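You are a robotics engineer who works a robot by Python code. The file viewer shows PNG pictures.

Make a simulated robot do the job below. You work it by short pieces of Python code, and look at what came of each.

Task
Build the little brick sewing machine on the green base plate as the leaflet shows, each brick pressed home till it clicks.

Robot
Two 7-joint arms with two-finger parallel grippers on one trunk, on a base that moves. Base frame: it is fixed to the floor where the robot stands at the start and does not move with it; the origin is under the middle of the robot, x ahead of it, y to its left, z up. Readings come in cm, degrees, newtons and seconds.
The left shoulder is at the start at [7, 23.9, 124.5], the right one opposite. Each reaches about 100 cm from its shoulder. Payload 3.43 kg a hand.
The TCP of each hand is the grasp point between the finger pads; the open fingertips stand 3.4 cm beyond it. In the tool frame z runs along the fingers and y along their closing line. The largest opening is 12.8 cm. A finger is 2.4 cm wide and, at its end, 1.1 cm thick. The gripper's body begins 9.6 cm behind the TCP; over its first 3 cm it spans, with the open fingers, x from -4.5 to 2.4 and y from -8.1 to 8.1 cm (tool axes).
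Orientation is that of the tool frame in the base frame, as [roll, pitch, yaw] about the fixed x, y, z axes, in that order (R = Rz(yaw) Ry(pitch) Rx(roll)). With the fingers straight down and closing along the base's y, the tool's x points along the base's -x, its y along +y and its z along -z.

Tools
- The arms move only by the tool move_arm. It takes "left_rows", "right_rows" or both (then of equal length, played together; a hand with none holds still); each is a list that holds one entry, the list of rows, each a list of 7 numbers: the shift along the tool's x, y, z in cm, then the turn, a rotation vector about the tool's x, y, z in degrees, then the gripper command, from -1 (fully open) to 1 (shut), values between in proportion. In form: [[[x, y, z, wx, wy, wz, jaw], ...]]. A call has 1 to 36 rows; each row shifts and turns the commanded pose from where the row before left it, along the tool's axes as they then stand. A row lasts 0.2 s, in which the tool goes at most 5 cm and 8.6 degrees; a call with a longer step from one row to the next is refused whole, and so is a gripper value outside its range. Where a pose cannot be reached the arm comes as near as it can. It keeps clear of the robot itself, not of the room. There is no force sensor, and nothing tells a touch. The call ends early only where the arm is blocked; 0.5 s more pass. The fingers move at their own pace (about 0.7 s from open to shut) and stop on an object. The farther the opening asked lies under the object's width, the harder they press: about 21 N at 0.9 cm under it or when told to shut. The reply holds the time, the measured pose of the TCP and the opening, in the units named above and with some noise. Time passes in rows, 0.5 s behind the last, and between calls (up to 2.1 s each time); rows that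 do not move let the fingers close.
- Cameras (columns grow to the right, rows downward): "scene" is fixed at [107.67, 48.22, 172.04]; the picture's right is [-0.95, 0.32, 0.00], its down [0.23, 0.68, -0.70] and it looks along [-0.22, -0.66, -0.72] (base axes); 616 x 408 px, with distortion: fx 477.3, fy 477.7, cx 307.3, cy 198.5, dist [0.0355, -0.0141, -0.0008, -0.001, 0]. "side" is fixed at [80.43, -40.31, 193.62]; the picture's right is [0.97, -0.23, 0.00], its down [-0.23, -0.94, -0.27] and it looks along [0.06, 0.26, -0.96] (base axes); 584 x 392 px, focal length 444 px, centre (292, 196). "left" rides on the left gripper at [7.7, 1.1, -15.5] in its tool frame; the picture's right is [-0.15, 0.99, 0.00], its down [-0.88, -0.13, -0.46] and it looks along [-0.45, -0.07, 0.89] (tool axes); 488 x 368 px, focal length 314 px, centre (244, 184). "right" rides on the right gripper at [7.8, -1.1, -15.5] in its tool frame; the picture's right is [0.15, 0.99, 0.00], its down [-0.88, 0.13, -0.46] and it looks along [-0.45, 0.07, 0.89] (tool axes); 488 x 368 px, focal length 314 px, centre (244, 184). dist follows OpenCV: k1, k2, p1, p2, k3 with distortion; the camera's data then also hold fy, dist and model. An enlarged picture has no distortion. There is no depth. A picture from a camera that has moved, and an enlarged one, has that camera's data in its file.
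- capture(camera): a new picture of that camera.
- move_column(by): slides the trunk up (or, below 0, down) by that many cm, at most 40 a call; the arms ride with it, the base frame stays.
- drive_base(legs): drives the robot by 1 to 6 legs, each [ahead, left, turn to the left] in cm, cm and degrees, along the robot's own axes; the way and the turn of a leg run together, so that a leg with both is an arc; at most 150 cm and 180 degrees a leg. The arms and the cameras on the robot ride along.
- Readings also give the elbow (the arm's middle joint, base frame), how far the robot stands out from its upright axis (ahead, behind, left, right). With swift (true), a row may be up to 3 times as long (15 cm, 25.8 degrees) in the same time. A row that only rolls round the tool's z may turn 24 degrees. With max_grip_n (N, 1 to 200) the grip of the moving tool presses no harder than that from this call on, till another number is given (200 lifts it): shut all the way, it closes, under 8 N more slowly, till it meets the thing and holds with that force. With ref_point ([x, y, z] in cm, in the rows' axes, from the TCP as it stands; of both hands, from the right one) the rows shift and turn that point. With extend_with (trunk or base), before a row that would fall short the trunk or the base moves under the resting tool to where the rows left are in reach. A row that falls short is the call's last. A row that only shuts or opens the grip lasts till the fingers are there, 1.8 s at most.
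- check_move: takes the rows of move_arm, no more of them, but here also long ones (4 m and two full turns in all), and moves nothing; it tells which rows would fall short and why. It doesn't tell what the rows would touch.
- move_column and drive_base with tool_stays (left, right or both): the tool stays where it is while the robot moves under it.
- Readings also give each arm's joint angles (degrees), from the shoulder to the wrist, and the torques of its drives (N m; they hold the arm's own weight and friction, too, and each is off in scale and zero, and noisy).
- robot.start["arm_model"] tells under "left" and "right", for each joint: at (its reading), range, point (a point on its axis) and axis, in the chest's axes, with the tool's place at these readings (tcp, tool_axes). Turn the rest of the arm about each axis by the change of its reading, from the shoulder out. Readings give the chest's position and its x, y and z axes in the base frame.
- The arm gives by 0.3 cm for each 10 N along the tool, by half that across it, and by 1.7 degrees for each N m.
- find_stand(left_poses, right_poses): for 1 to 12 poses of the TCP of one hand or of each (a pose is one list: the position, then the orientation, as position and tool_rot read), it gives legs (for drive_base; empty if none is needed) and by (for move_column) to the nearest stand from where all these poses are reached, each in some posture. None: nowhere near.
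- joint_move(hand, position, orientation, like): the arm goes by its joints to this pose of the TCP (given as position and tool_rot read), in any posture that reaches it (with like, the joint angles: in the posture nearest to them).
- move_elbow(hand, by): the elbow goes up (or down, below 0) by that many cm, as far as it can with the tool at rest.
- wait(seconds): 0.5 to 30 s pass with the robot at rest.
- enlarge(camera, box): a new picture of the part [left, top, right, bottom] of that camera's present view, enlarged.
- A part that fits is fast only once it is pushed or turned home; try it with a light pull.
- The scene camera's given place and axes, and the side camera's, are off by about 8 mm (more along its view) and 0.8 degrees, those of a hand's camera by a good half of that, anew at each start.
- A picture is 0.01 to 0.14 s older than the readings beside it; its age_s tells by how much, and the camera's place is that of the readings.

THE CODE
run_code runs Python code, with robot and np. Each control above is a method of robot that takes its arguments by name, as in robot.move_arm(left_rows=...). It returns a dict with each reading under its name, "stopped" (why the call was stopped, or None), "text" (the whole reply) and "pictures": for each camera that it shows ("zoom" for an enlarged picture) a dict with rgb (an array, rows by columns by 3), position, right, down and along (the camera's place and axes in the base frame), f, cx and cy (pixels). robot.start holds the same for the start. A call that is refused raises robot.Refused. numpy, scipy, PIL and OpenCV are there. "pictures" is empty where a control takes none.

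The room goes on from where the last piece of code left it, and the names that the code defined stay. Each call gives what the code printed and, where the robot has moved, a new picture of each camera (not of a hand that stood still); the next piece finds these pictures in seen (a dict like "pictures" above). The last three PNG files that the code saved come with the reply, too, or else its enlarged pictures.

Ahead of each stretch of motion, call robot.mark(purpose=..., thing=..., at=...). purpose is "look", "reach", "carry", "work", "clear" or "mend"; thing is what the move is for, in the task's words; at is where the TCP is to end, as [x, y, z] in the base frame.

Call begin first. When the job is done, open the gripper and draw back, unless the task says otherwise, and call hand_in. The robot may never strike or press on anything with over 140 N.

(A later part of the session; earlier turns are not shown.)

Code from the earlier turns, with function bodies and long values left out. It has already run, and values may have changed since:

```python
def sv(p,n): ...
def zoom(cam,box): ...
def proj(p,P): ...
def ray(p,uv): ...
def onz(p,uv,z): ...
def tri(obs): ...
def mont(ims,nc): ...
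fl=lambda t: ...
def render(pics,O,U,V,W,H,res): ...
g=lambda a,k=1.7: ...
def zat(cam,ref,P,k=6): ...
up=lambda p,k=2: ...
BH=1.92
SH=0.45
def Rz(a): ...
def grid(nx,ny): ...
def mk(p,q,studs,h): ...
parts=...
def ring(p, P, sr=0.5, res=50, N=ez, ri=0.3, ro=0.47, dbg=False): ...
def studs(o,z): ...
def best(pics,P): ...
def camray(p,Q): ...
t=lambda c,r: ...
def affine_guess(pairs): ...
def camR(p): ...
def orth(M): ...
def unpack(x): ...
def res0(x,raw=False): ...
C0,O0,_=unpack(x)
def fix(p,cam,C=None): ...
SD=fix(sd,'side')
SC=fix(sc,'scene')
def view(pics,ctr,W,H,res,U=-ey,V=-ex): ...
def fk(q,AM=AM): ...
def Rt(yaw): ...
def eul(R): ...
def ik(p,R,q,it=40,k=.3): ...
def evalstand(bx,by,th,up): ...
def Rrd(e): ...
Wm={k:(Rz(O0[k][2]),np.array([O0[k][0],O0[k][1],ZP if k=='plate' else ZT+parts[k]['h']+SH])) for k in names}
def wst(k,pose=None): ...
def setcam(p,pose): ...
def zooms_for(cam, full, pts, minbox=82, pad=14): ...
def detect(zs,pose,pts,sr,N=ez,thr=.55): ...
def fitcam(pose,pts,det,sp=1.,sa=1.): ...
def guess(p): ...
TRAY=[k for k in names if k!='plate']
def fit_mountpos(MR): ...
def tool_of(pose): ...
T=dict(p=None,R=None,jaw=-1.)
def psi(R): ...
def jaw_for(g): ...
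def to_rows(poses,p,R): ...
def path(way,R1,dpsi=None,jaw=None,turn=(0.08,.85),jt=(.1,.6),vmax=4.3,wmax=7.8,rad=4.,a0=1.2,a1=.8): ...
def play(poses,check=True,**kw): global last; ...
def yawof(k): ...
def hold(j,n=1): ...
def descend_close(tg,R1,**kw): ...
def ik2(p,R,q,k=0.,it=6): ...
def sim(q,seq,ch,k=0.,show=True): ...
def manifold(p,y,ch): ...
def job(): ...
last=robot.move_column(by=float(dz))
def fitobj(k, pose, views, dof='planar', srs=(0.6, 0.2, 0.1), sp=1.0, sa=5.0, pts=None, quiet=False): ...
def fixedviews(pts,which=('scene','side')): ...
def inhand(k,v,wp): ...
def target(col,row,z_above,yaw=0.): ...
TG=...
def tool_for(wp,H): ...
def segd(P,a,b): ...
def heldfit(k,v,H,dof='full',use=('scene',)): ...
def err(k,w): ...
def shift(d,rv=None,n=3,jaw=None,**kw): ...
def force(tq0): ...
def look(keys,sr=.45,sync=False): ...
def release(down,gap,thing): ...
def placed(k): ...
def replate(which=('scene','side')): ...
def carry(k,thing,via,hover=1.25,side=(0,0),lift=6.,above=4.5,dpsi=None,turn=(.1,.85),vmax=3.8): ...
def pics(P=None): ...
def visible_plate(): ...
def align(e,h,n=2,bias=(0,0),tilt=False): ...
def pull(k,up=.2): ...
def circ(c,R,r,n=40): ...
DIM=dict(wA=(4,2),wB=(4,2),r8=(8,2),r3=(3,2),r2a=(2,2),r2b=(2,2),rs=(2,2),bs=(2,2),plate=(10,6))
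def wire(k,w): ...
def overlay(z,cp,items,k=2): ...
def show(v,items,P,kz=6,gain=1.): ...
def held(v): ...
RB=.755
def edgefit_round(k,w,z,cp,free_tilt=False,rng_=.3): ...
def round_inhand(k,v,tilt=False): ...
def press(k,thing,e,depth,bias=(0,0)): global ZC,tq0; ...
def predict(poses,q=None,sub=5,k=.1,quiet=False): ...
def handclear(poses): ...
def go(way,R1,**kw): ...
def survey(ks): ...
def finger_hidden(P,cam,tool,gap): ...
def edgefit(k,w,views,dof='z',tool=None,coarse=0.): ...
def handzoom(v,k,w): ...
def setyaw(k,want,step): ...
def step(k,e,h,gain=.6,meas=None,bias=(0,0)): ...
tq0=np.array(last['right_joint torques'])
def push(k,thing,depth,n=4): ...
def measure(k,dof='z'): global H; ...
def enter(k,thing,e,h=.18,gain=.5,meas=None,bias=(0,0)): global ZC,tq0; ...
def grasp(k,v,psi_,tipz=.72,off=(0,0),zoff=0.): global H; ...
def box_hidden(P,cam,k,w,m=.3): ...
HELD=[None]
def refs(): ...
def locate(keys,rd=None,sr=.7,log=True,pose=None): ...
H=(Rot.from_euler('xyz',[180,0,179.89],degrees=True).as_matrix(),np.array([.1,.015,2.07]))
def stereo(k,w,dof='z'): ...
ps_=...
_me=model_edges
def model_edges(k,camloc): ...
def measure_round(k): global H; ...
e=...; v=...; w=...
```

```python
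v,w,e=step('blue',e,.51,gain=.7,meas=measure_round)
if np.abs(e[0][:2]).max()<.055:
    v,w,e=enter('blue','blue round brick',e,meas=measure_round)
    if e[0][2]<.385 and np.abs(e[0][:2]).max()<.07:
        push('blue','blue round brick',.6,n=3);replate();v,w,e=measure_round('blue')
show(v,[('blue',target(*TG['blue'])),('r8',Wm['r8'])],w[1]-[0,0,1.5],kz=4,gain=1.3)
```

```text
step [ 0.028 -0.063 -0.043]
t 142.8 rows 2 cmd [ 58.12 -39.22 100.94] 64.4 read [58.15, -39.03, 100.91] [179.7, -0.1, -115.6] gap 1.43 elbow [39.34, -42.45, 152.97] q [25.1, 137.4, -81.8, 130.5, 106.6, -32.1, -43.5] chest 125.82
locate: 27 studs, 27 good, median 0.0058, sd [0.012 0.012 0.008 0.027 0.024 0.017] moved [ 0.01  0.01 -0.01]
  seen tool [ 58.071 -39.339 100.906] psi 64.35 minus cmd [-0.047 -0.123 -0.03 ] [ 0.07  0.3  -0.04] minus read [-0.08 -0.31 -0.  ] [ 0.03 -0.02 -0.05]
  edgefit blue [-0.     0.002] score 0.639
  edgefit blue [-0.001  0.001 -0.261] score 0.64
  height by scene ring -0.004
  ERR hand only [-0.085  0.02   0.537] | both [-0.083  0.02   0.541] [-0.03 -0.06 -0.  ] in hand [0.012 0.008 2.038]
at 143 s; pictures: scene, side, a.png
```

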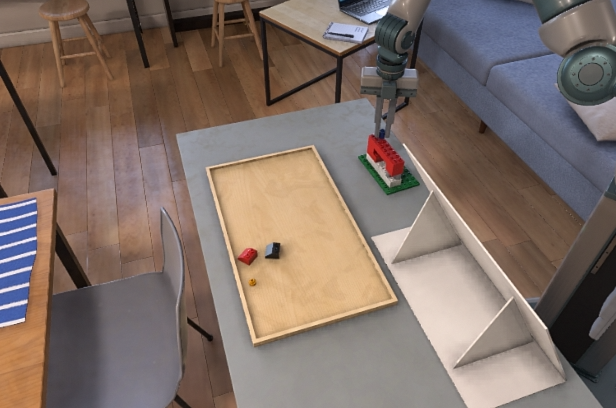

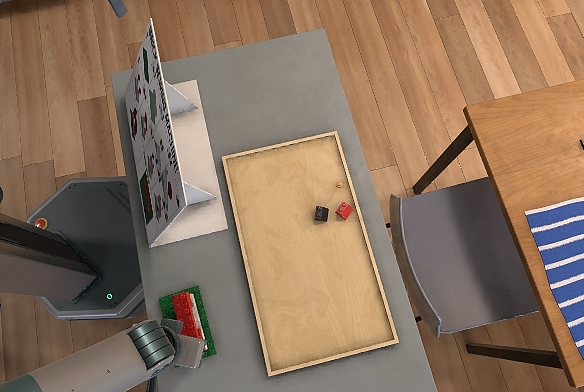

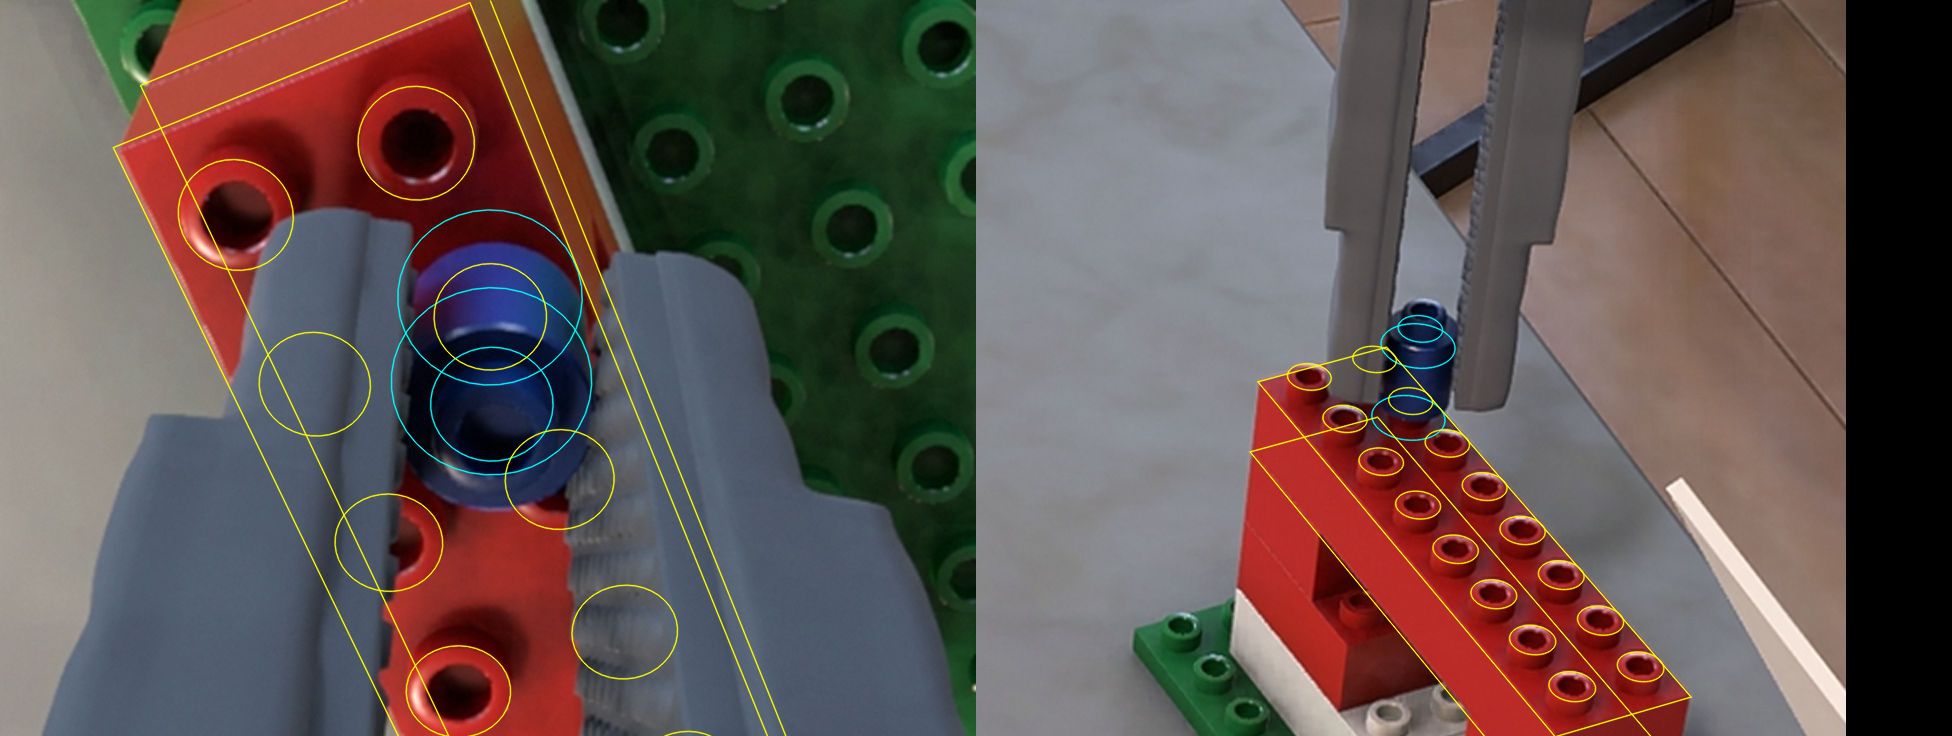

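```python
v,w,e=step('blue',e,.51,gain=.95,meas=measure_round)
if np.abs(e[0][:2]).max()<.055:
    v,w,e=enter('blue','blue round brick',e,meas=measure_round)
    if e[0][2]<.385 and np.abs(e[0][:2]).max()<.07:
        push('blue','blue round brick',.6,n=3);replate();v,w,e=measure_round('blue')
show(v,[('blue',target(*TG['blue'])),('r8',Wm['r8'])],w[1]-[0,0,1.5],kz=4,gain=1.3)
```

```text
step [-0.013 -0.08  -0.031]
t 143.5 rows 2 cmd [ 58.11 -39.3  100.91] 64.4 read [58.17, -39.11, 100.83] [179.7, -0.1, -115.6] gap 1.43 elbow [39.14, -42.62, 152.46] q [25.2, 137.3, -82.1, 130.4, 106.5, -32.0, -43.7] chest 125.82
locate: 27 studs, 26 good, median 0.0058, sd [0.012 0.012 0.008 0.028 0.025 0.017] moved [-0.05 -0.03 -0.03]
  seen tool [ 58.036 -39.456 100.807] psi 64.34 minus cmd [-0.069 -0.16  -0.099] [ 0.08  0.28 -0.05] minus read [-0.13 -0.35 -0.02] [ 0.04 -0.03 -0.06]
  edgefit blue [-0.005 -0.007] score 0.638
  edgefit blue [-0.003  0.    -0.347] score 0.642
  height by scene ring -0.005
  ERR hand only [ 0.024 -0.028  0.441] | both [ 0.026 -0.029  0.446] [-0.02 -0.05 -0.  ] in hand [0.01  0.016 2.032]
t 144.2 rows 2 cmd [ 58.12 -39.28 100.64] 64.4 read [58.17, -39.03, 100.74] [180.0, -0.2, -115.7] gap 1.43 elbow [39.66, -42.43, 152.74] q [25.0, 137.1, -82.1, 130.4, 106.0, -31.6, -43.1] chest 125.83
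  force [-0.4 -0.7 -4.6]
locate: 29 studs, 27 good, median 0.0062, sd [0.013 0.012 0.008 0.028 0.028 0.016] moved [ 0.01 -0.07 -0.05]
  seen tool [ 58.043 -39.401 100.702] psi 64.36 minus cmd [-0.075 -0.119  0.062] [-0.09  0.19 -0.03] minus read [-0.13 -0.37 -0.04] [0.09 0.1  0.06]
  edgefit blue [0.004 0.005] score 0.64
  edgefit blue [-0.002  0.    -0.245] score 0.641
  height by scene ring -0.006
  ERR hand only [-0.017 -0.011  0.342] | both [-0.015 -0.012  0.348] [ 0.06 -0.22 -0.  ] in hand [0.016 0.01  2.026]
t 145.0 rows 3 cmd [ 58.12 -39.28  99.86] 64.4 read [58.14, -38.99, 100.43] [179.9, -0.2, -115.8] gap 1.44 elbow [39.63, -42.86, 152.22] q [24.8, 136.5, -82.3, 130.1, 105.6, -31.3, -42.8] chest 126.02
  force [  1.7  -1.  -16.6]
  fit plate [21, 19] res [0.007 0.015 0.019] change [-0.009 -0.026 -0.079] sd [0.001 0.001 0.01 ]
locate: 29 studs, 27 good, median 0.0074, sd [0.016 0.012 0.007 0.027 0.034 0.019] moved [ 0.01 -0.13 -0.03]
  seen tool [ 58.037 -39.435 100.408] psi 64.21 minus cmd [-0.081 -0.154  0.548] [-0.1   0.21 -0.18] minus read [-0.1  -0.45 -0.02] [0.04 0.03 0.01]
  edgefit blue [0.    0.003] score 0.63
  edgefit blue [-0.001 -0.    -0.098] score 0.631
  height by scene ring 0.019
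  ERR hand only [-0.006 -0.002  0.054] | both [-0.013  0.001  0.035] [ 0.04 -0.23 -0.  ] in hand [0.008 0.008 2.045]
at 145 s; pictures: scene, right, side, a.png
```

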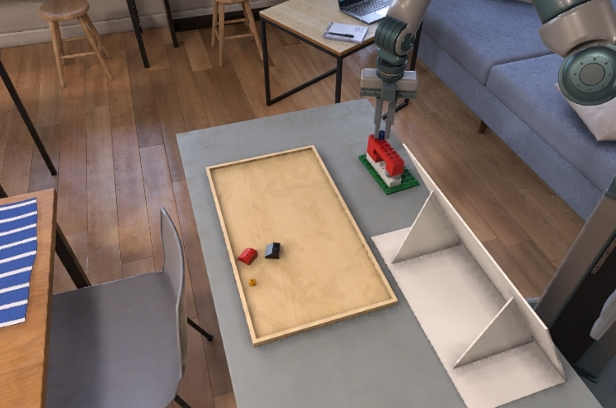

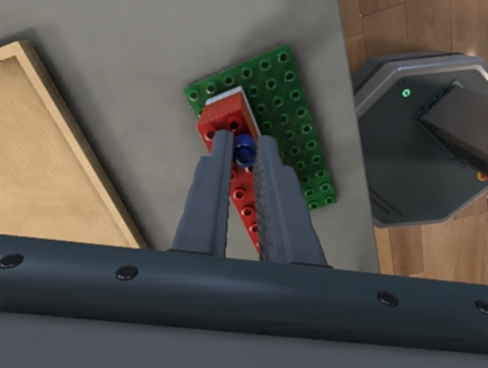

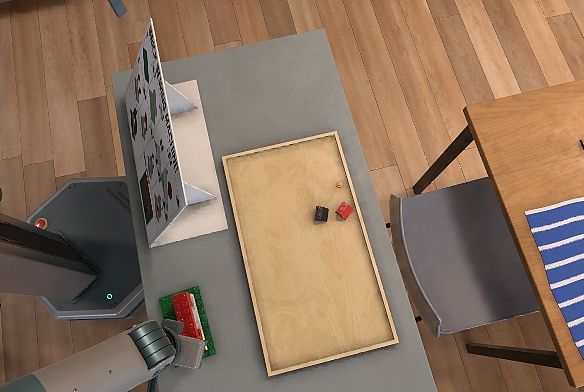

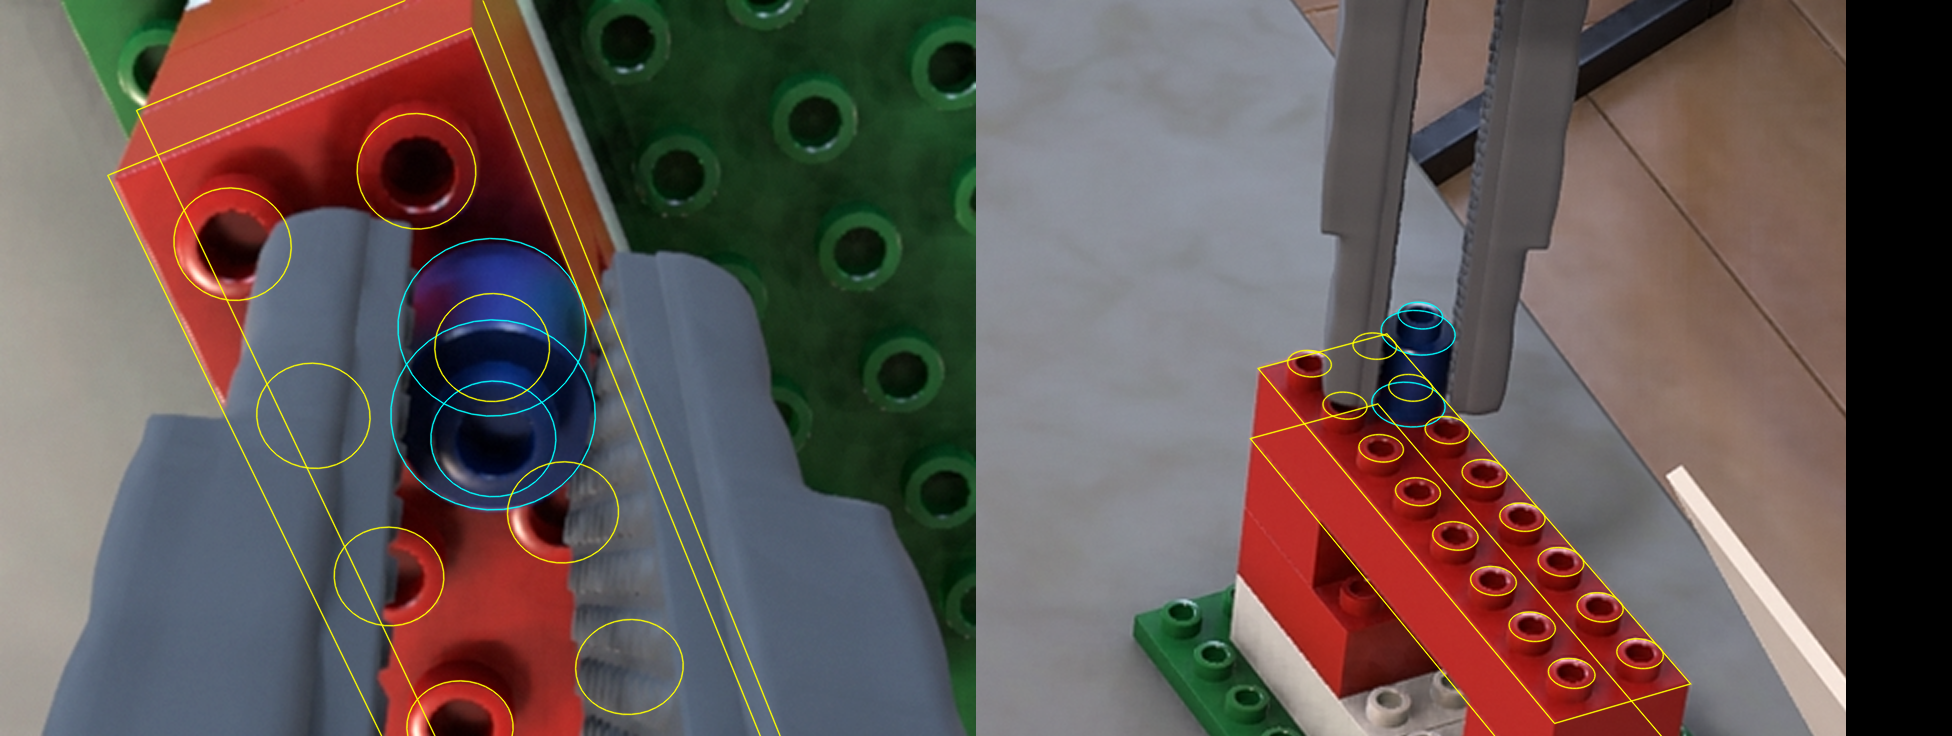

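```python
play(shift([0,0,-.3],n=2));print(force(tq0))
v,w,e=measure_round('blue')
show(v,[('blue',target(*TG['blue'])),('r8',Wm['r8'])],w[1]-[0,0,1.5],kz=4,gain=1.3)
```

```text
t 145.8 rows 2 cmd [ 58.12 -39.28  99.56] 64.4 read [58.18, -39.15, 100.29] [-179.7, -0.3, -115.8] gap 1.47 elbow [39.83, -42.76, 152.31] q [24.6, 136.5, -82.4, 130.2, 105.0, -30.9, -42.2] chest 126.01
[  0.2   0.2 -24. ]
locate: 28 studs, 27 good, median 0.0064, sd [0.017 0.014 0.008 0.033 0.035 0.018] moved [0.02 0.03 0.05]
  seen tool [ 58.031 -39.425 100.342] psi 64.25 minus cmd [-0.088 -0.143  0.782] [-0.31  0.08 -0.13] minus read [-0.15 -0.27  0.05] [0.09 0.22 0.05]
  edgefit blue [-0.016  0.005] score 0.634
  edgefit blue [ 0.    -0.     0.044] score 0.634
  height by scene ring -0.056
  ERR hand only [-0.029  0.01  -0.031] | both [-0.007  0.001  0.025] [ 0.16 -0.45 -0.  ] in hand [0.015 0.002 1.989]
at 146 s; pictures: scene, side, a.png
```

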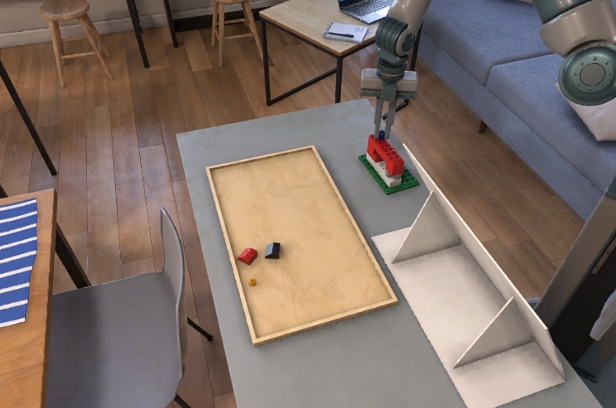

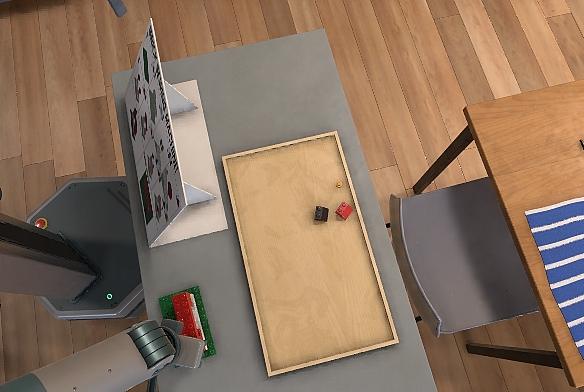

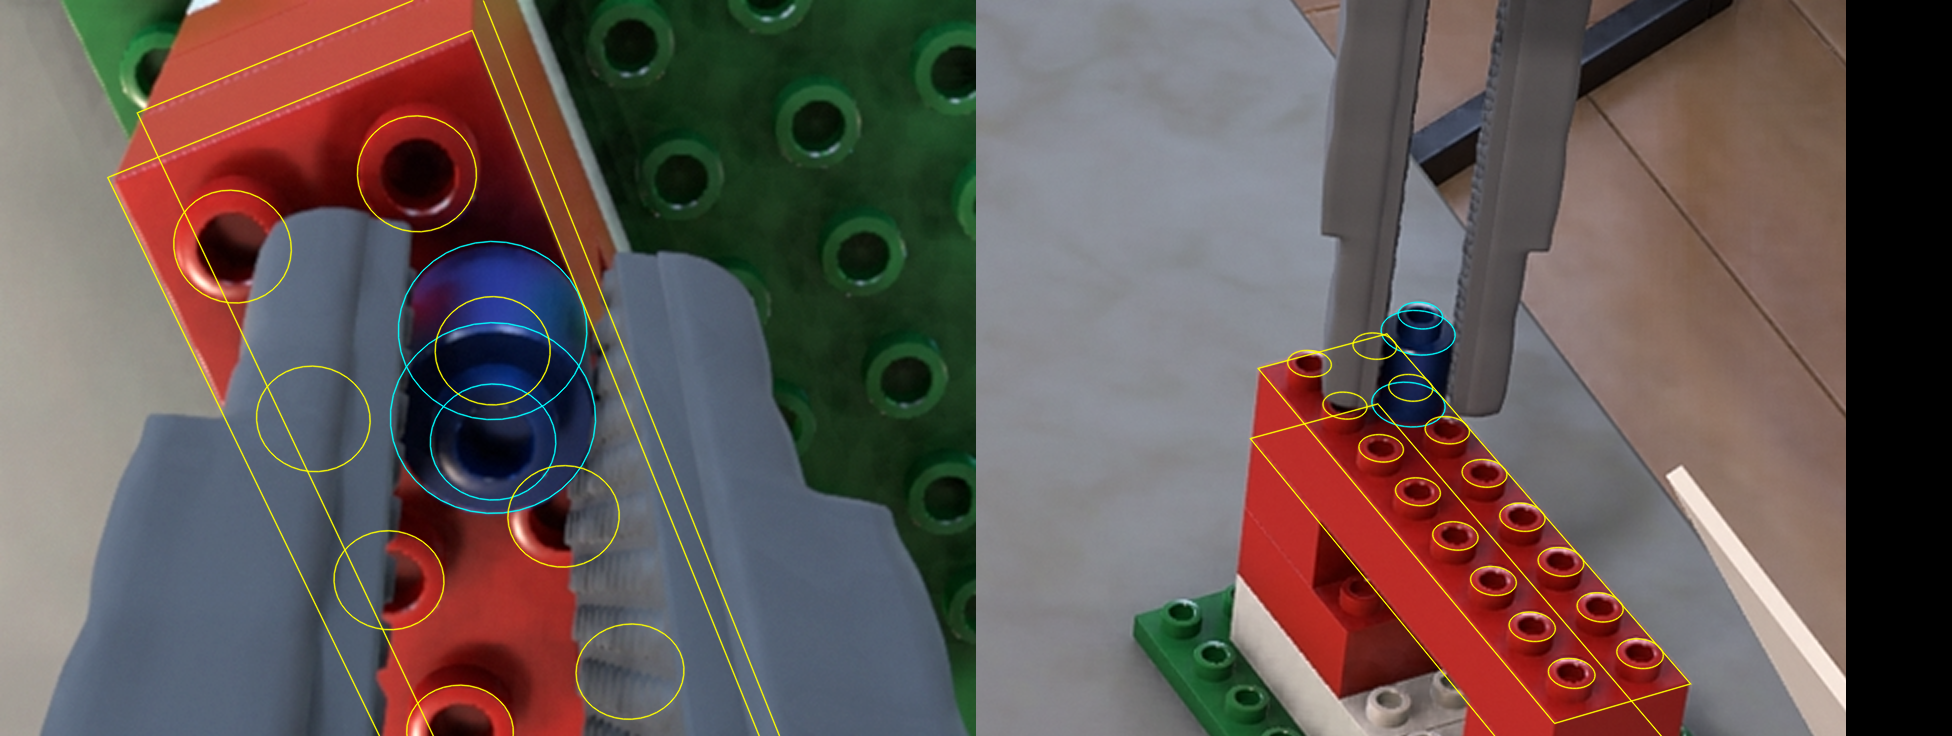

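```python
ZC=v['tool'][0][2]+.08
lift=pull('blue',.15)
if lift>.05:
    release(.17,3.4,'blue round brick');placed('blue');HELD[0]=None
    c=Wm['rs'][1];ps_=yawof('rs')
    robot.mark(purpose='reach',thing='red slope brick',at=[c[0],c[1],93.2])
    go([T['p']+[0,0,4.5],[c[0]-1,c[1]-1,104],np.array([c[0]+.1,c[1],96.2])],Rt(ps_),rad=[2,5],jaw=jaw_for(4.6),jt=(.2,.7),turn=(.07,.9))
    v=look(TRAY);replate();survey(['r8','blue'])
pics()
```

```text
t 146.9 rows 3 cmd [ 58.12 -39.28 100.57] 64.4 read [58.02, -38.97, 100.54] [179.9, 0.2, -115.8] gap 1.44 elbow [39.53, -42.62, 152.6] q [25.3, 137.0, -82.5, 130.5, 105.9, -31.4, -43.2] chest 125.93
  fit plate [21, 19] res [0.007 0.013 0.018] change [-0.043 -0.059  0.121 -0.851  0.054 -0.128] sd [0.001 0.001 0.002 0.028 0.031 0.011]
  PULL: plate under the part rose by 0.177 force [ 0.5 -0.1  2.3]
t 147.6 rows 2 cmd [ 58.12 -39.28 100.4 ] 64.4 read [58.2, -39.13, 100.41] [179.8, 0.2, -115.8] gap 3.44 elbow [39.75, -42.63, 152.38] q [25.2, 136.7, -82.5, 130.3, 105.8, -31.4, -43.1] chest 125.94
predict: rows 21 err 0.0 max step 10 clear arm/hand [16.   6.1] q end [-57. 134.  -3.  67. 154. -50.  59.] elbow [ 72. -21. 139.] margin [  9.   7.  66.  14.   9.  63. 113.]
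  hand clearance 8.8
t 152.3 rows 21 cmd [ 99.11 -18.3   96.2 ] -50.3 read [99.28, -18.2, 96.14] [179.8, -0.3, 129.7] gap 4.55 elbow [70.78, -24.06, 138.07] q [-56.0, 128.8, 5.3, 68.2, 140.7, -52.9, 66.2] chest 125.9
locate: 5 studs, 5 good, median 0.0036, sd [0.023 0.022 0.015 0.059 0.057 0.035] moved [-0.19  0.26 -0.06]
  seen tool [ 98.985 -18.274  96.085] psi -50.28 minus cmd [-0.121  0.025 -0.115] [0.33 0.05 0.07] minus read [-0.29 -0.07 -0.06] [-0.02  0.01  0.03]
  fit plate [21, 34] res [0.007 0.015 0.022] change [-0.035  0.038 -0.04 ] sd [0.001 0.001 0.008]
  survey r8 [15, 15] [-0.01   0.023  0.022] [ 0.    0.   -0.03]
  survey blue [1, 1] [0.034 0.02  0.052] [0. 0. 0.]
at 152 s; pictures: scene, right, side, a.png
```

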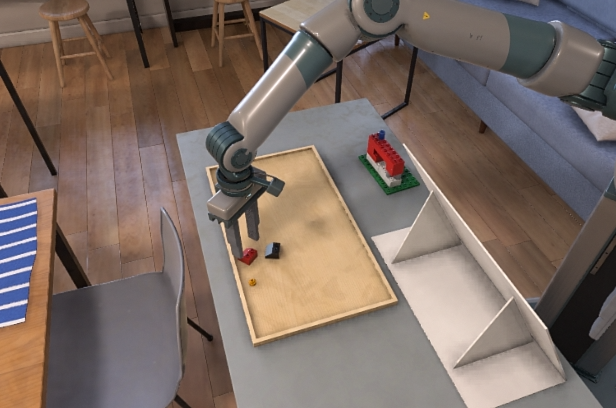

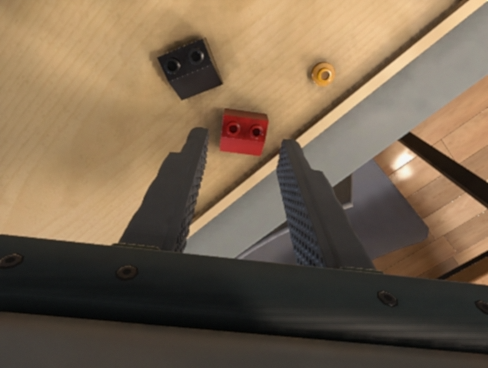

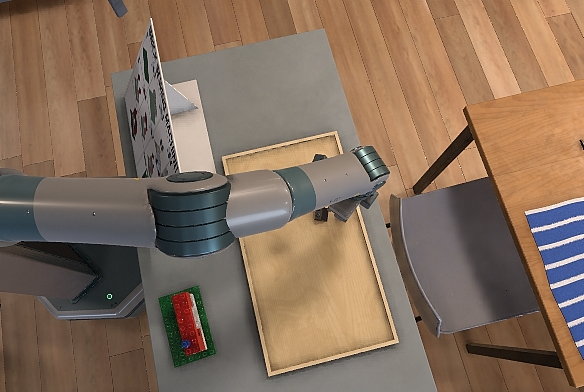

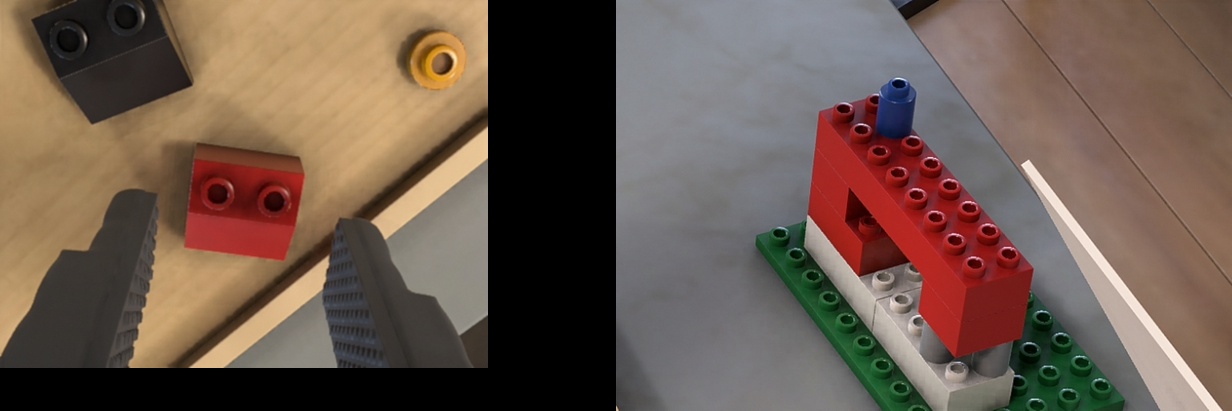

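```python
wb=Wm['blue'];zs_=zat('side',SD,wb[1]-[0,0,1]);zc_=zat('scene',SC,wb[1]-[0,0,1])
w_=edgefit('blue',wb,[(zs_,C0['side']),(zc_,C0['scene'])],'z');print(err('blue',w_))
w_=edgefit('blue',w_,[(zs_,C0['side']),(zc_,C0['scene'])],'full');print(err('blue',w_))
def crop(z,cp,P,items,k=8,r=45):
    u=proj(setcam(z,cp),P);x0,y0=int(u[0]-r),int(u[1]-r);q=dict(z);q['rgb']=g(z['rgb'][y0:y0+2*r,x0:x0+2*r],1.4);q['cx']-=x0;q['cy']-=y0
    return overlay(q,cp,items,k)
sv(mont([crop(zs_,C0['side'],wb[1]-[0,0,1],[('blue',wb),('r8',Wm['r8'])]),crop(zc_,C0['scene'],wb[1]-[0,0,1],[('blue',wb),('r8',Wm['r8'])]),crop(zs_,C0['side'],wb[1]-[0,0,1],[]),crop(zc_,C0['scene'],wb[1]-[0,0,1],[])],2),'a.png')
```

```text
edgefit blue [ 0.001 -0.012  0.033  2.8  ] score [0.713 0.699] [228, 228]
(array([ 0.012, -0.   ,  0.033]), array([0. , 0. , 2.8]))
  edgefit blue [-0.    -0.006 -0.002  0.618 -0.15   4.277] score [0.722 0.695] [228, 228]
(array([ 0.018, -0.001,  0.031]), array([0.21, 0.6 , 7.08]))
at 152 s; pictures: a.png
```

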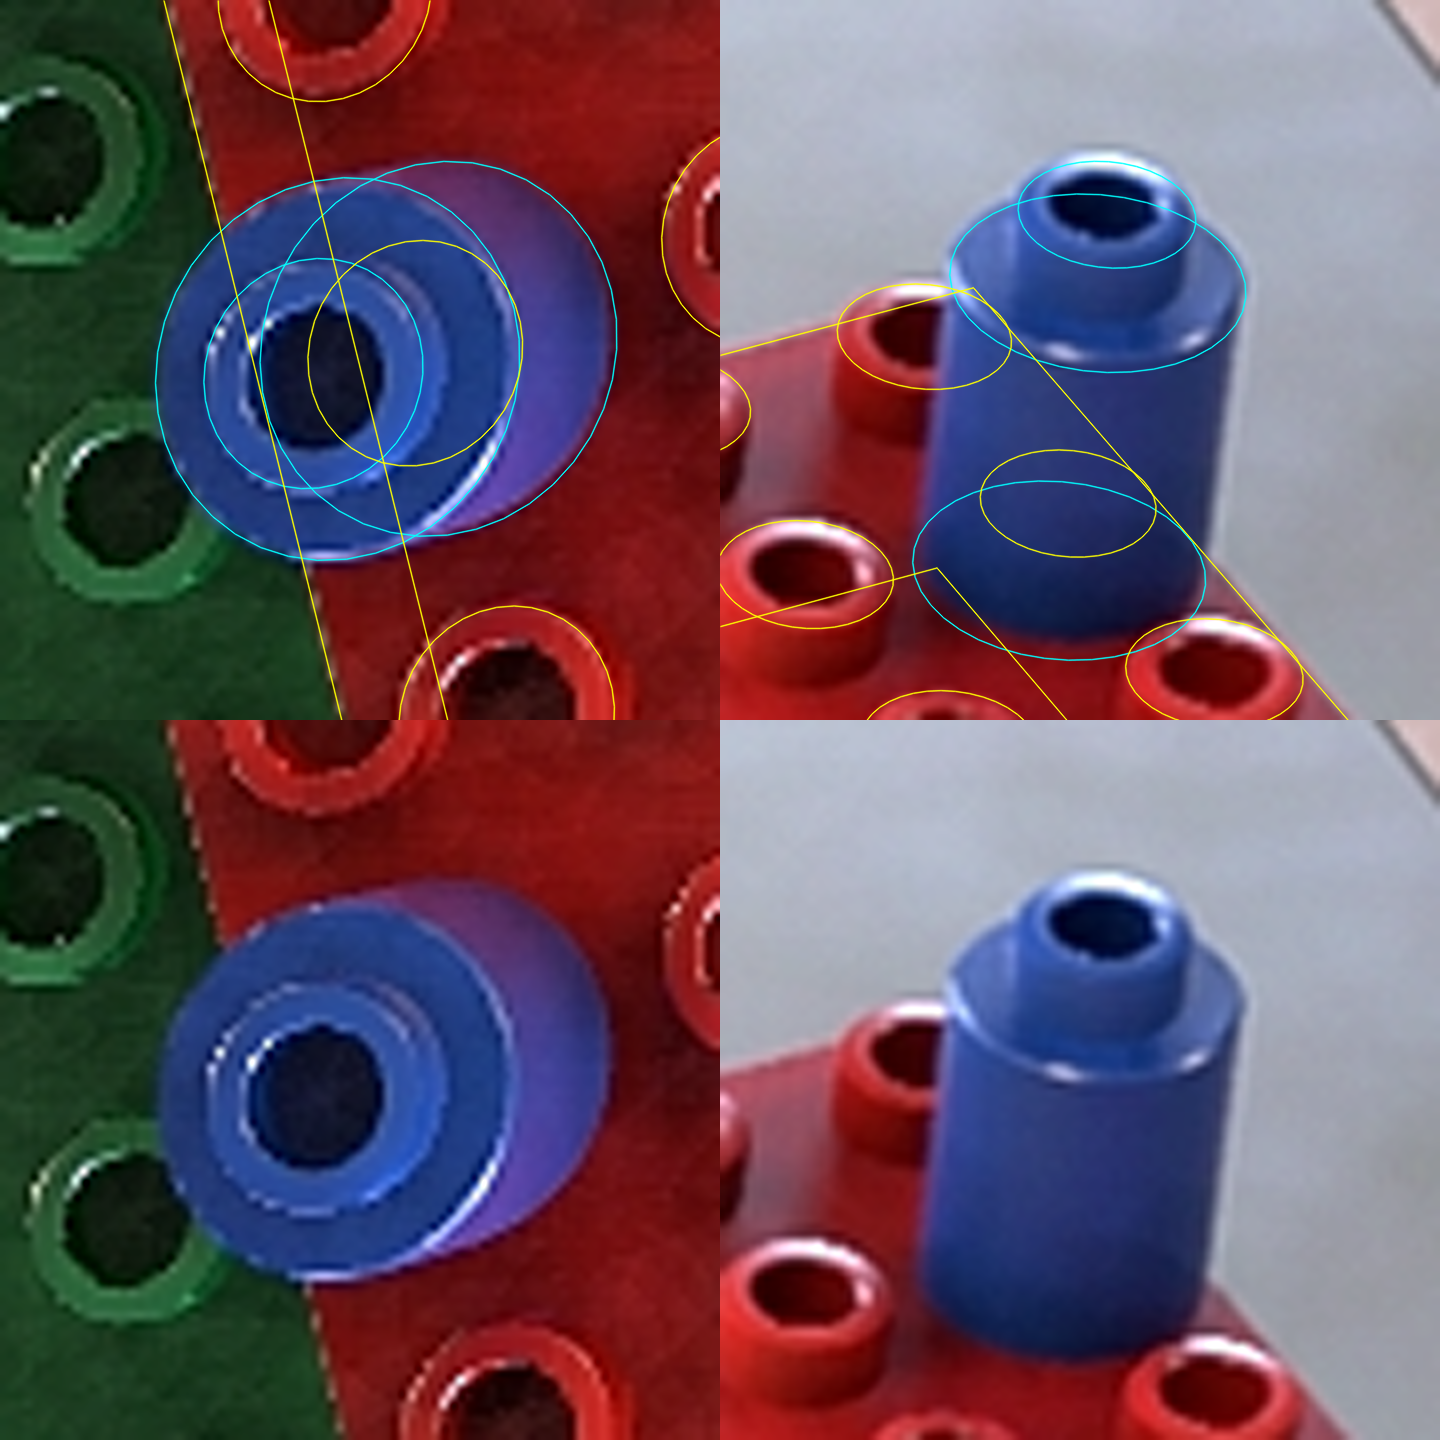

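```python
v=grasp('rs',v,ps_,tipz=1.0);HELD[0]='rs'
show(v,[('rs',held(v))],held(v)[1]-[0,0,1],kz=4,gain=1.2)
```

```text
t 154.2 rows 4 cmd [ 99.13 -18.32  93.3 ] -50.3 read [99.24, -18.19, 93.1] [179.9, -0.4, 129.7] gap 3.07 elbow [71.75, -23.94, 136.17] q [-60.3, 128.4, 7.3, 67.0, 141.0, -50.9, 65.8] chest 125.9
locate: 3 studs, 3 good, median 0.0011, sd [0.019 0.02  0.013 0.059 0.057 0.036] moved [-0.14  0.2   0.05]
  seen tool [ 99.002 -18.32   93.151] psi -50.3 minus cmd [-0.124  0.005 -0.147] [0.37 0.18 0.05] minus read [-0.24 -0.13  0.05] [-0.  0.  0.]
  edgefit rs [-0.019  0.033  0.207] score [0.696] [275]
  in hand [0.035 0.018 2.348] [179.9    0.4  179.84]
at 154 s; pictures: scene, right, side, a.png
```

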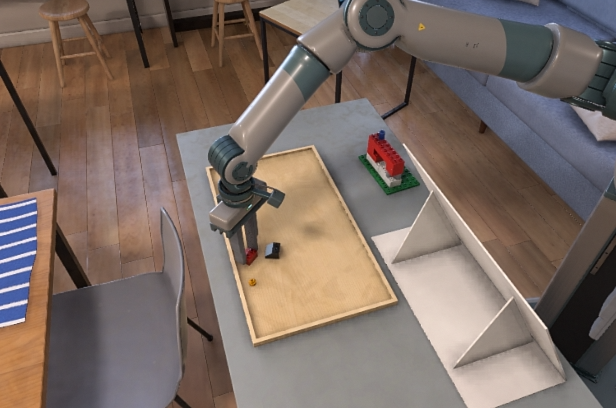

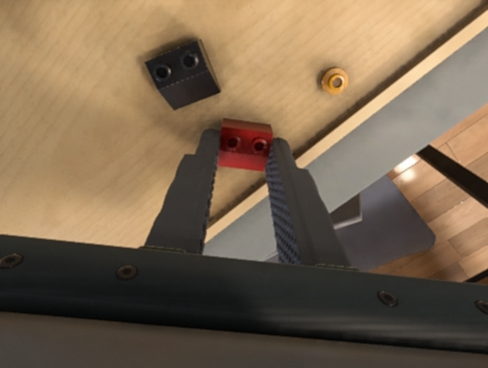

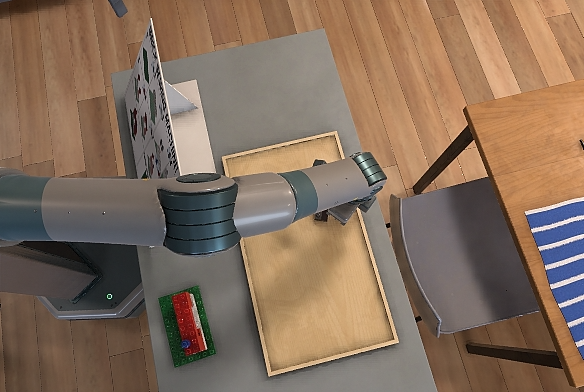

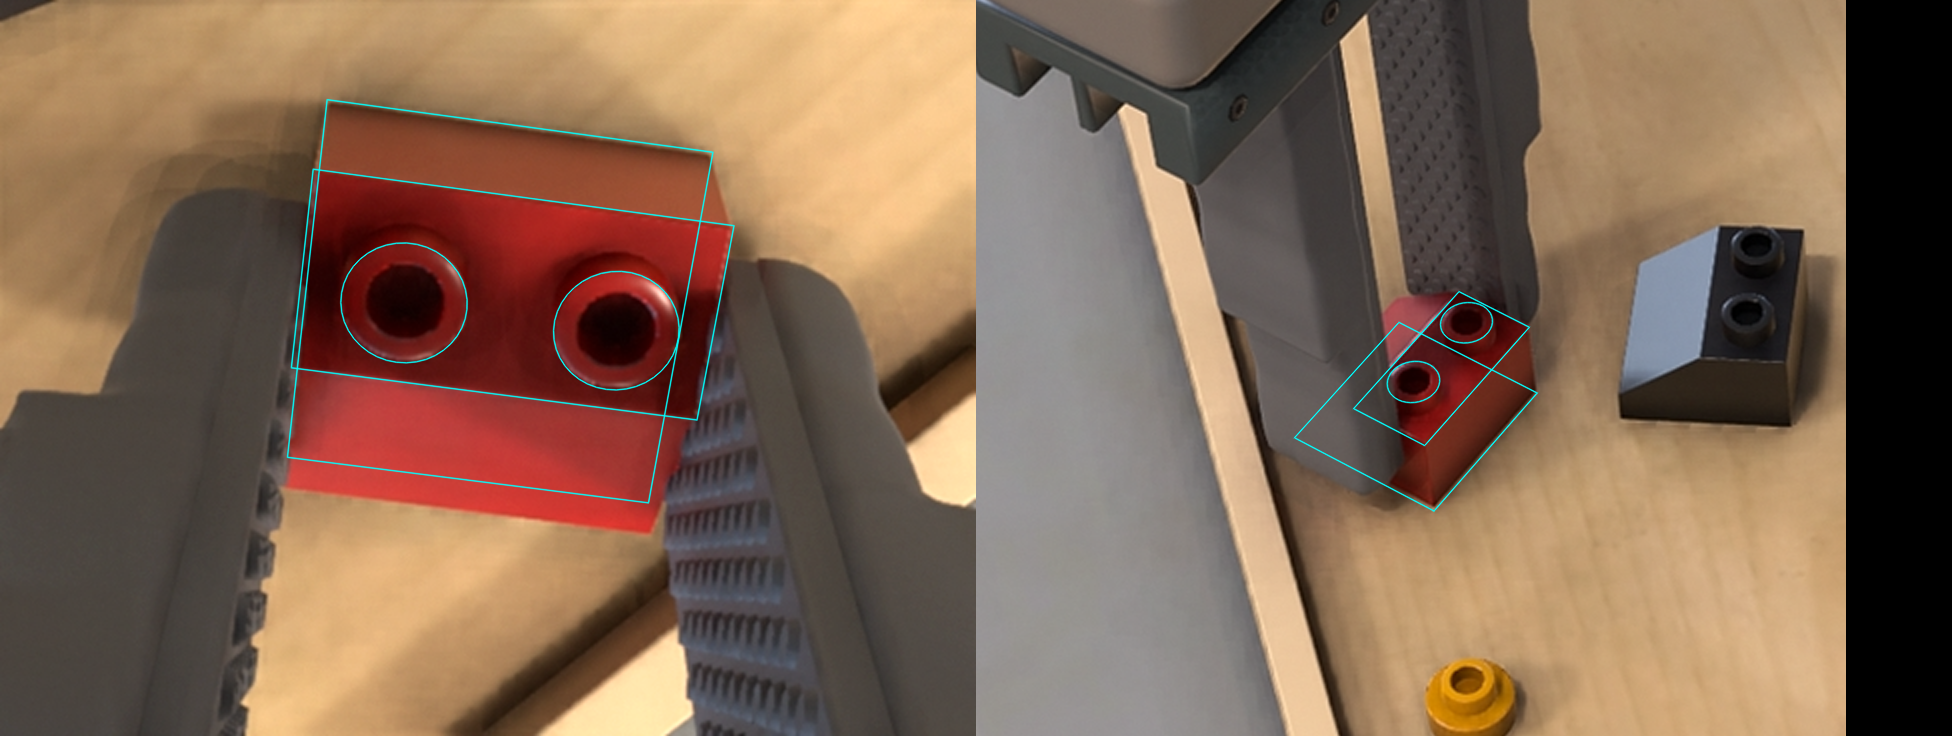

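```python
BIAS=np.array([-.12,-.18,-.06])
tp,tR=tool_for(target(*TG['rs']),H);print(tp,psi(tR))
carry('rs','red slope brick',[[76,-30,105]],hover=1.0,lift=9,above=3.2,turn=(.06,.9))
v,w,e=measure('rs')
show(v,[('rs',w),('r8',Wm['r8'])],w[1]-[0,0,1.5],kz=3,gain=1.2)
```

```text
[ 58.14290042 -30.53042728 100.67558405] 94.11258632057178
predict: rows 25 err 0.0 max step 7 clear arm/hand [14.6  4.3] q end [ 34. 133. -72. 141.  93. -46. -48.] elbow [ 39. -46. 149.] margin [  6.  12.  75.   3.  23.  53. 105.]
  hand clearance 6.3
t 160.4 rows 25 cmd [ 58.26 -30.35 101.74] 94.1 read [58.26, -30.2, 101.65] [-179.9, 0.2, -86.0] gap 3.07 elbow [39.29, -45.0, 149.33] q [32.4, 133.0, -71.7, 141.1, 92.9, -44.4, -47.5] chest 125.84
locate: 28 studs, 28 good, median 0.0095, sd [0.009 0.01  0.011 0.022 0.02  0.018] moved [0.1  0.05 0.01]
  seen tool [ 58.242 -30.497 101.649] psi 94.01 minus cmd [-0.021 -0.147 -0.087] [ 0.14 -0.01 -0.11] minus read [-0.02 -0.3  -0.  ] [-0.07  0.08  0.01]
  edgefit rs [-0.003 -0.007 -0.074] score [0.639] [266]
  height by scene rings [-0.046]
  edgefit rs [ 0.015 -0.     0.006 -0.117] score [0.624 0.686] [261, 161]
  ERR hand only [-0.042  0.103  0.973] [ 0.12  0.54 -0.18] | both [-0.021  0.12   1.025] [ 0.12  0.54 -0.3 ] | in hand [0.061 0.004 2.296]
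at 160 s; pictures: scene, right, side, a.png
```

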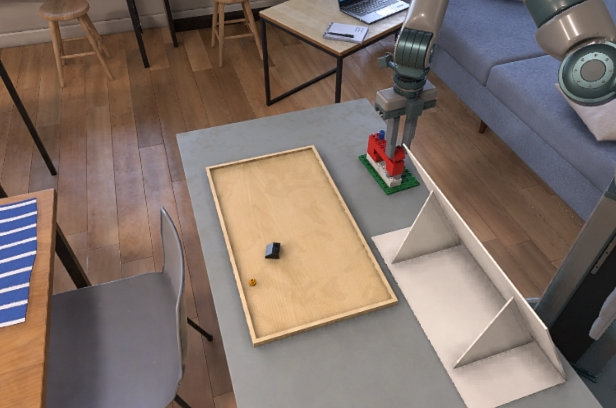

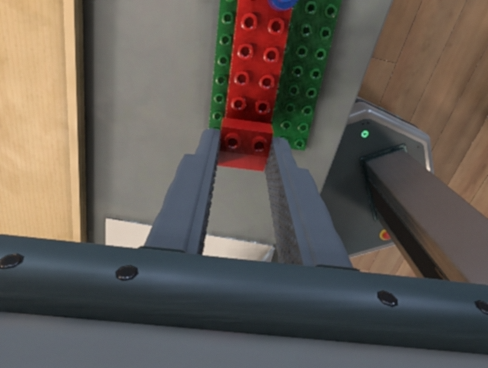

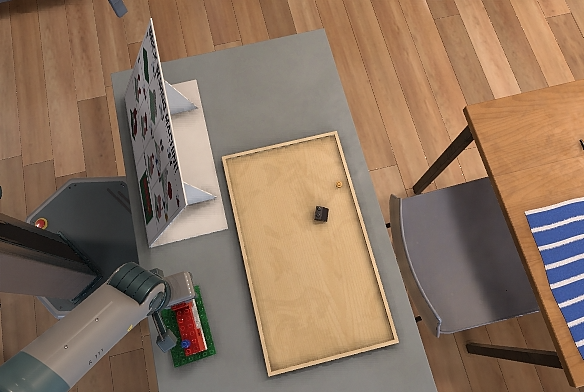

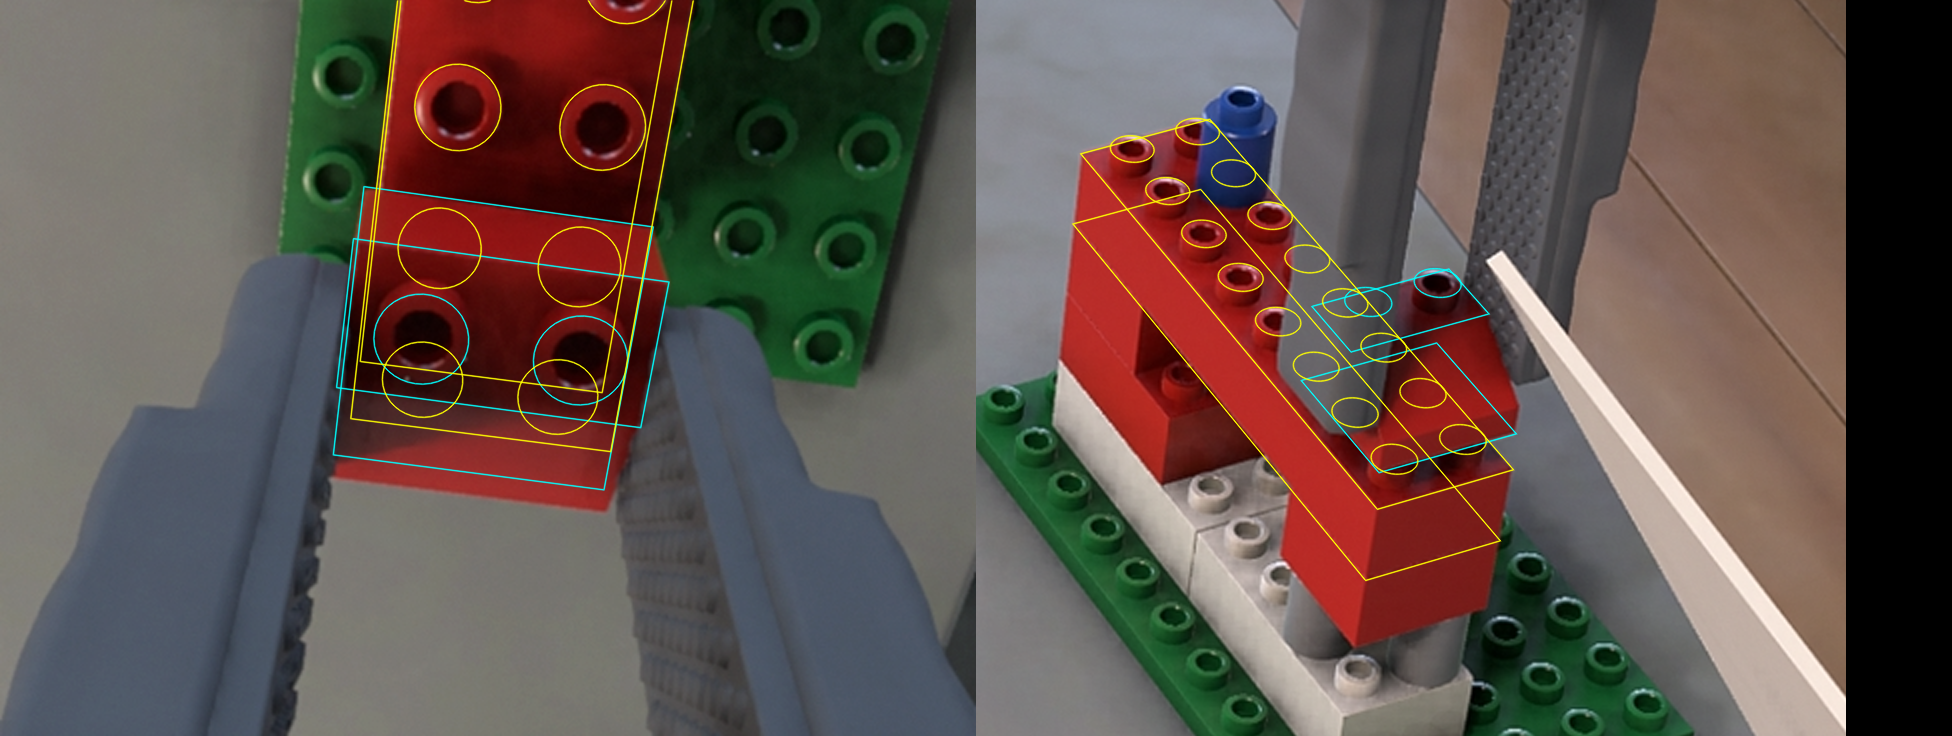

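```python
def seat(k,thing,e,depth,meas=None,bias=(0,0),tol=.05):
    meas=meas or measure
    v,w,e=step(k,e,.56,gain=.85,meas=meas,bias=bias)
    for _ in range(2):
        if np.hypot(*(e[0][:2]-bias))>tol and e[0][2]>.46: v,w,e=step(k,e,.52,gain=.75,meas=meas,bias=bias)
    if np.hypot(*(e[0][:2]-bias))>tol+.01: print('NOT ALIGNED');return v,w,e
    v,w,e=enter(k,thing,e,meas=meas,bias=bias);replate()
    v,w,e=meas(k)
    if e[0][2]<.39 and np.abs(e[0][:2]).max()<.06:
        push(k,thing,depth);replate();v,w,e=meas(k)
    else: print('NOT ENTERED')
    return v,w,e
v,w,e=seat('rs','red slope brick',e,.95,bias=(.015,0))
show(v,[('rs',target(*TG['rs']))],w[1]-[0,0,1.5],kz=3,gain=1.2)
```

```text
step [-0.099 -0.038 -0.465]
t 161.2 rows 2 cmd [ 58.16 -30.39 101.27] 94.3 read [58.26, -30.2, 101.17] [-179.9, 0.2, -86.0] gap 3.07 elbow [39.31, -45.48, 149.09] q [32.3, 132.7, -72.5, 141.2, 91.8, -43.9, -46.9] chest 125.84
locate: 28 studs, 28 good, median 0.0085, sd [0.008 0.01  0.011 0.022 0.019 0.018] moved [-0.06 -0.03  0.07]
  seen tool [ 58.083 -30.587 101.23 ] psi 94.02 minus cmd [-0.08  -0.198 -0.041] [ 0.13 -0.02 -0.27] minus read [-0.18 -0.39  0.06] [-0.08  0.07  0.02]
  edgefit rs [-0.008  0.002  0.096] score [0.629] [275]
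  height by scene rings [0.004]
  edgefit rs [ 0.009  0.002 -0.01  -0.135] score [0.629 0.658] [275, 175]
  ERR hand only [ 0.055 -0.053  0.606] [ 0.13  0.53 -0.19] | both [ 0.051 -0.044  0.592] [ 0.13  0.53 -0.32] | in hand [0.055 0.003 2.31 ]
  step [ 0.031  0.029 -0.072]
t 161.9 rows 2 cmd [ 58.19 -30.36 101.2 ] 94.5 read [58.36, -30.22, 101.12] [180.0, 0.3, -85.5] gap 3.07 elbow [39.22, -45.63, 148.85] q [32.3, 132.5, -72.5, 141.1, 91.8, -44.0, -47.4] chest 125.84
locate: 28 studs, 28 good, median 0.0085, sd [0.009 0.01  0.011 0.023 0.02  0.018] moved [-0.12  0.02  0.03]
  seen tool [ 58.125 -30.568 101.135] psi 94.54 minus cmd [-0.069 -0.208 -0.063] [0.15 0.08 0.05] minus read [-0.24 -0.35  0.02] [-0.14  0.06  0.04]
  edgefit rs [-0.012 -0.     0.177] score [0.633] [275]
  height by scene rings [-0.004]
  edgefit rs [ 0.011  0.002 -0.004 -0.143] score [0.629 0.687] [275, 174]
  ERR hand only [ 0.033 -0.016  0.498] [0.03 0.56 0.37] | both [ 0.034 -0.004  0.498] [0.03 0.56 0.23] | in hand [0.056 0.003 2.31 ]
t 162.5 rows 2 cmd [ 58.2  -30.35 100.88] 94.5 read [58.24, -30.21, 101.07] [180.0, 0.2, -85.6] gap 3.07 elbow [39.82, -45.25, 148.95] q [32.2, 132.3, -72.6, 141.0, 91.5, -43.9, -47.0] chest 125.85
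  force [ 0.3  0.6 -1.9]
locate: 28 studs, 27 good, median 0.0078, sd [0.008 0.01  0.01  0.022 0.019 0.017] moved [ 0.03  0.03 -0.06]
  seen tool [ 58.127 -30.538 101.004] psi 94.52 minus cmd [-0.069 -0.189  0.123] [0.12 0.11 0.03] minus read [-0.11 -0.33 -0.07] [-0.08  0.1   0.12]
  edgefit rs [-0.012  0.001  0.154] score [0.636] [275]
  height by scene rings [-0.016]
  edgefit rs [ 0.014  0.001  0.001 -0.163] score [0.627 0.65 ] [275, 173]
  ERR hand only [ 0.005 -0.013  0.366] [-0.    0.53  0.36] | both [0.012 0.001 0.383] [-0.    0.53  0.2 ] | in hand [0.061 0.    2.293]
  fit plate [21, 27] res [0.007 0.014 0.11 ] change [ 0.021 -0.022 -0.065] sd [0.001 0.001 0.009]
locate: 28 studs, 28 good, median 0.0081, sd [0.008 0.01  0.01  0.022 0.019 0.018] moved [ 0.05  0.   -0.06]
  seen tool [ 58.154 -30.562 101.005] psi 94.45 minus cmd [-0.042 -0.212  0.124] [ 0.12  0.11 -0.03] minus read [-0.09 -0.35 -0.07] [-0.08  0.09  0.05]
  edgefit rs [-0.013  0.     0.128] score [0.632] [275]
  height by scene rings [0.013]
  edgefit rs [ 0.011 -0.    -0.006  0.014] score [0.627 0.684] [275, 174]
  ERR hand only [ 0.011 -0.011  0.384] [-0.    0.53  0.33] | both [ 0.006 -0.001  0.365] [-0.    0.53  0.34] | in hand [0.056 0.003 2.312]
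t 163.6 rows 4 cmd [ 58.2  -30.35  99.75] 94.5 read [58.31, -30.2, 100.62] [-179.9, -0.1, -85.6] gap 3.07 elbow [40.06, -45.27, 148.51] q [31.8, 131.6, -72.9, 140.8, 90.2, -43.6, -46.0] chest 125.94
  force [ -0.6   2.3 -22.3]
  fit plate [21, 23] res [0.007 0.013 0.016] change [ 0.002  0.001 -0.   ] sd [0.001 0.001 0.009]
locate: 28 studs, 27 good, median 0.0076, sd [0.008 0.01  0.01  0.022 0.018 0.017] moved [-0.05 -0.01  0.03]
  seen tool [ 58.15  -30.541 100.651] psi 94.39 minus cmd [-0.046 -0.191  0.9  ] [-0.1  -0.06 -0.09] minus read [-0.16 -0.34  0.03] [-0.    0.05 -0.01]
  edgefit rs [-0.     0.011 -0.305] score [0.605] [275]
  height by scene rings [-0.011]
  edgefit rs [ 0.001  0.008 -0.022 -0.062] score [0.606 0.509] [275, 173]
  ERR hand only [-0.016  0.     0.011] [ 0.15  0.3  -0.02] | both [-0.02   0.002 -0.001] [ 0.15  0.3  -0.08] | in hand [0.041 0.001 2.324]
at 164 s; pictures: scene, right, side, a.png
```

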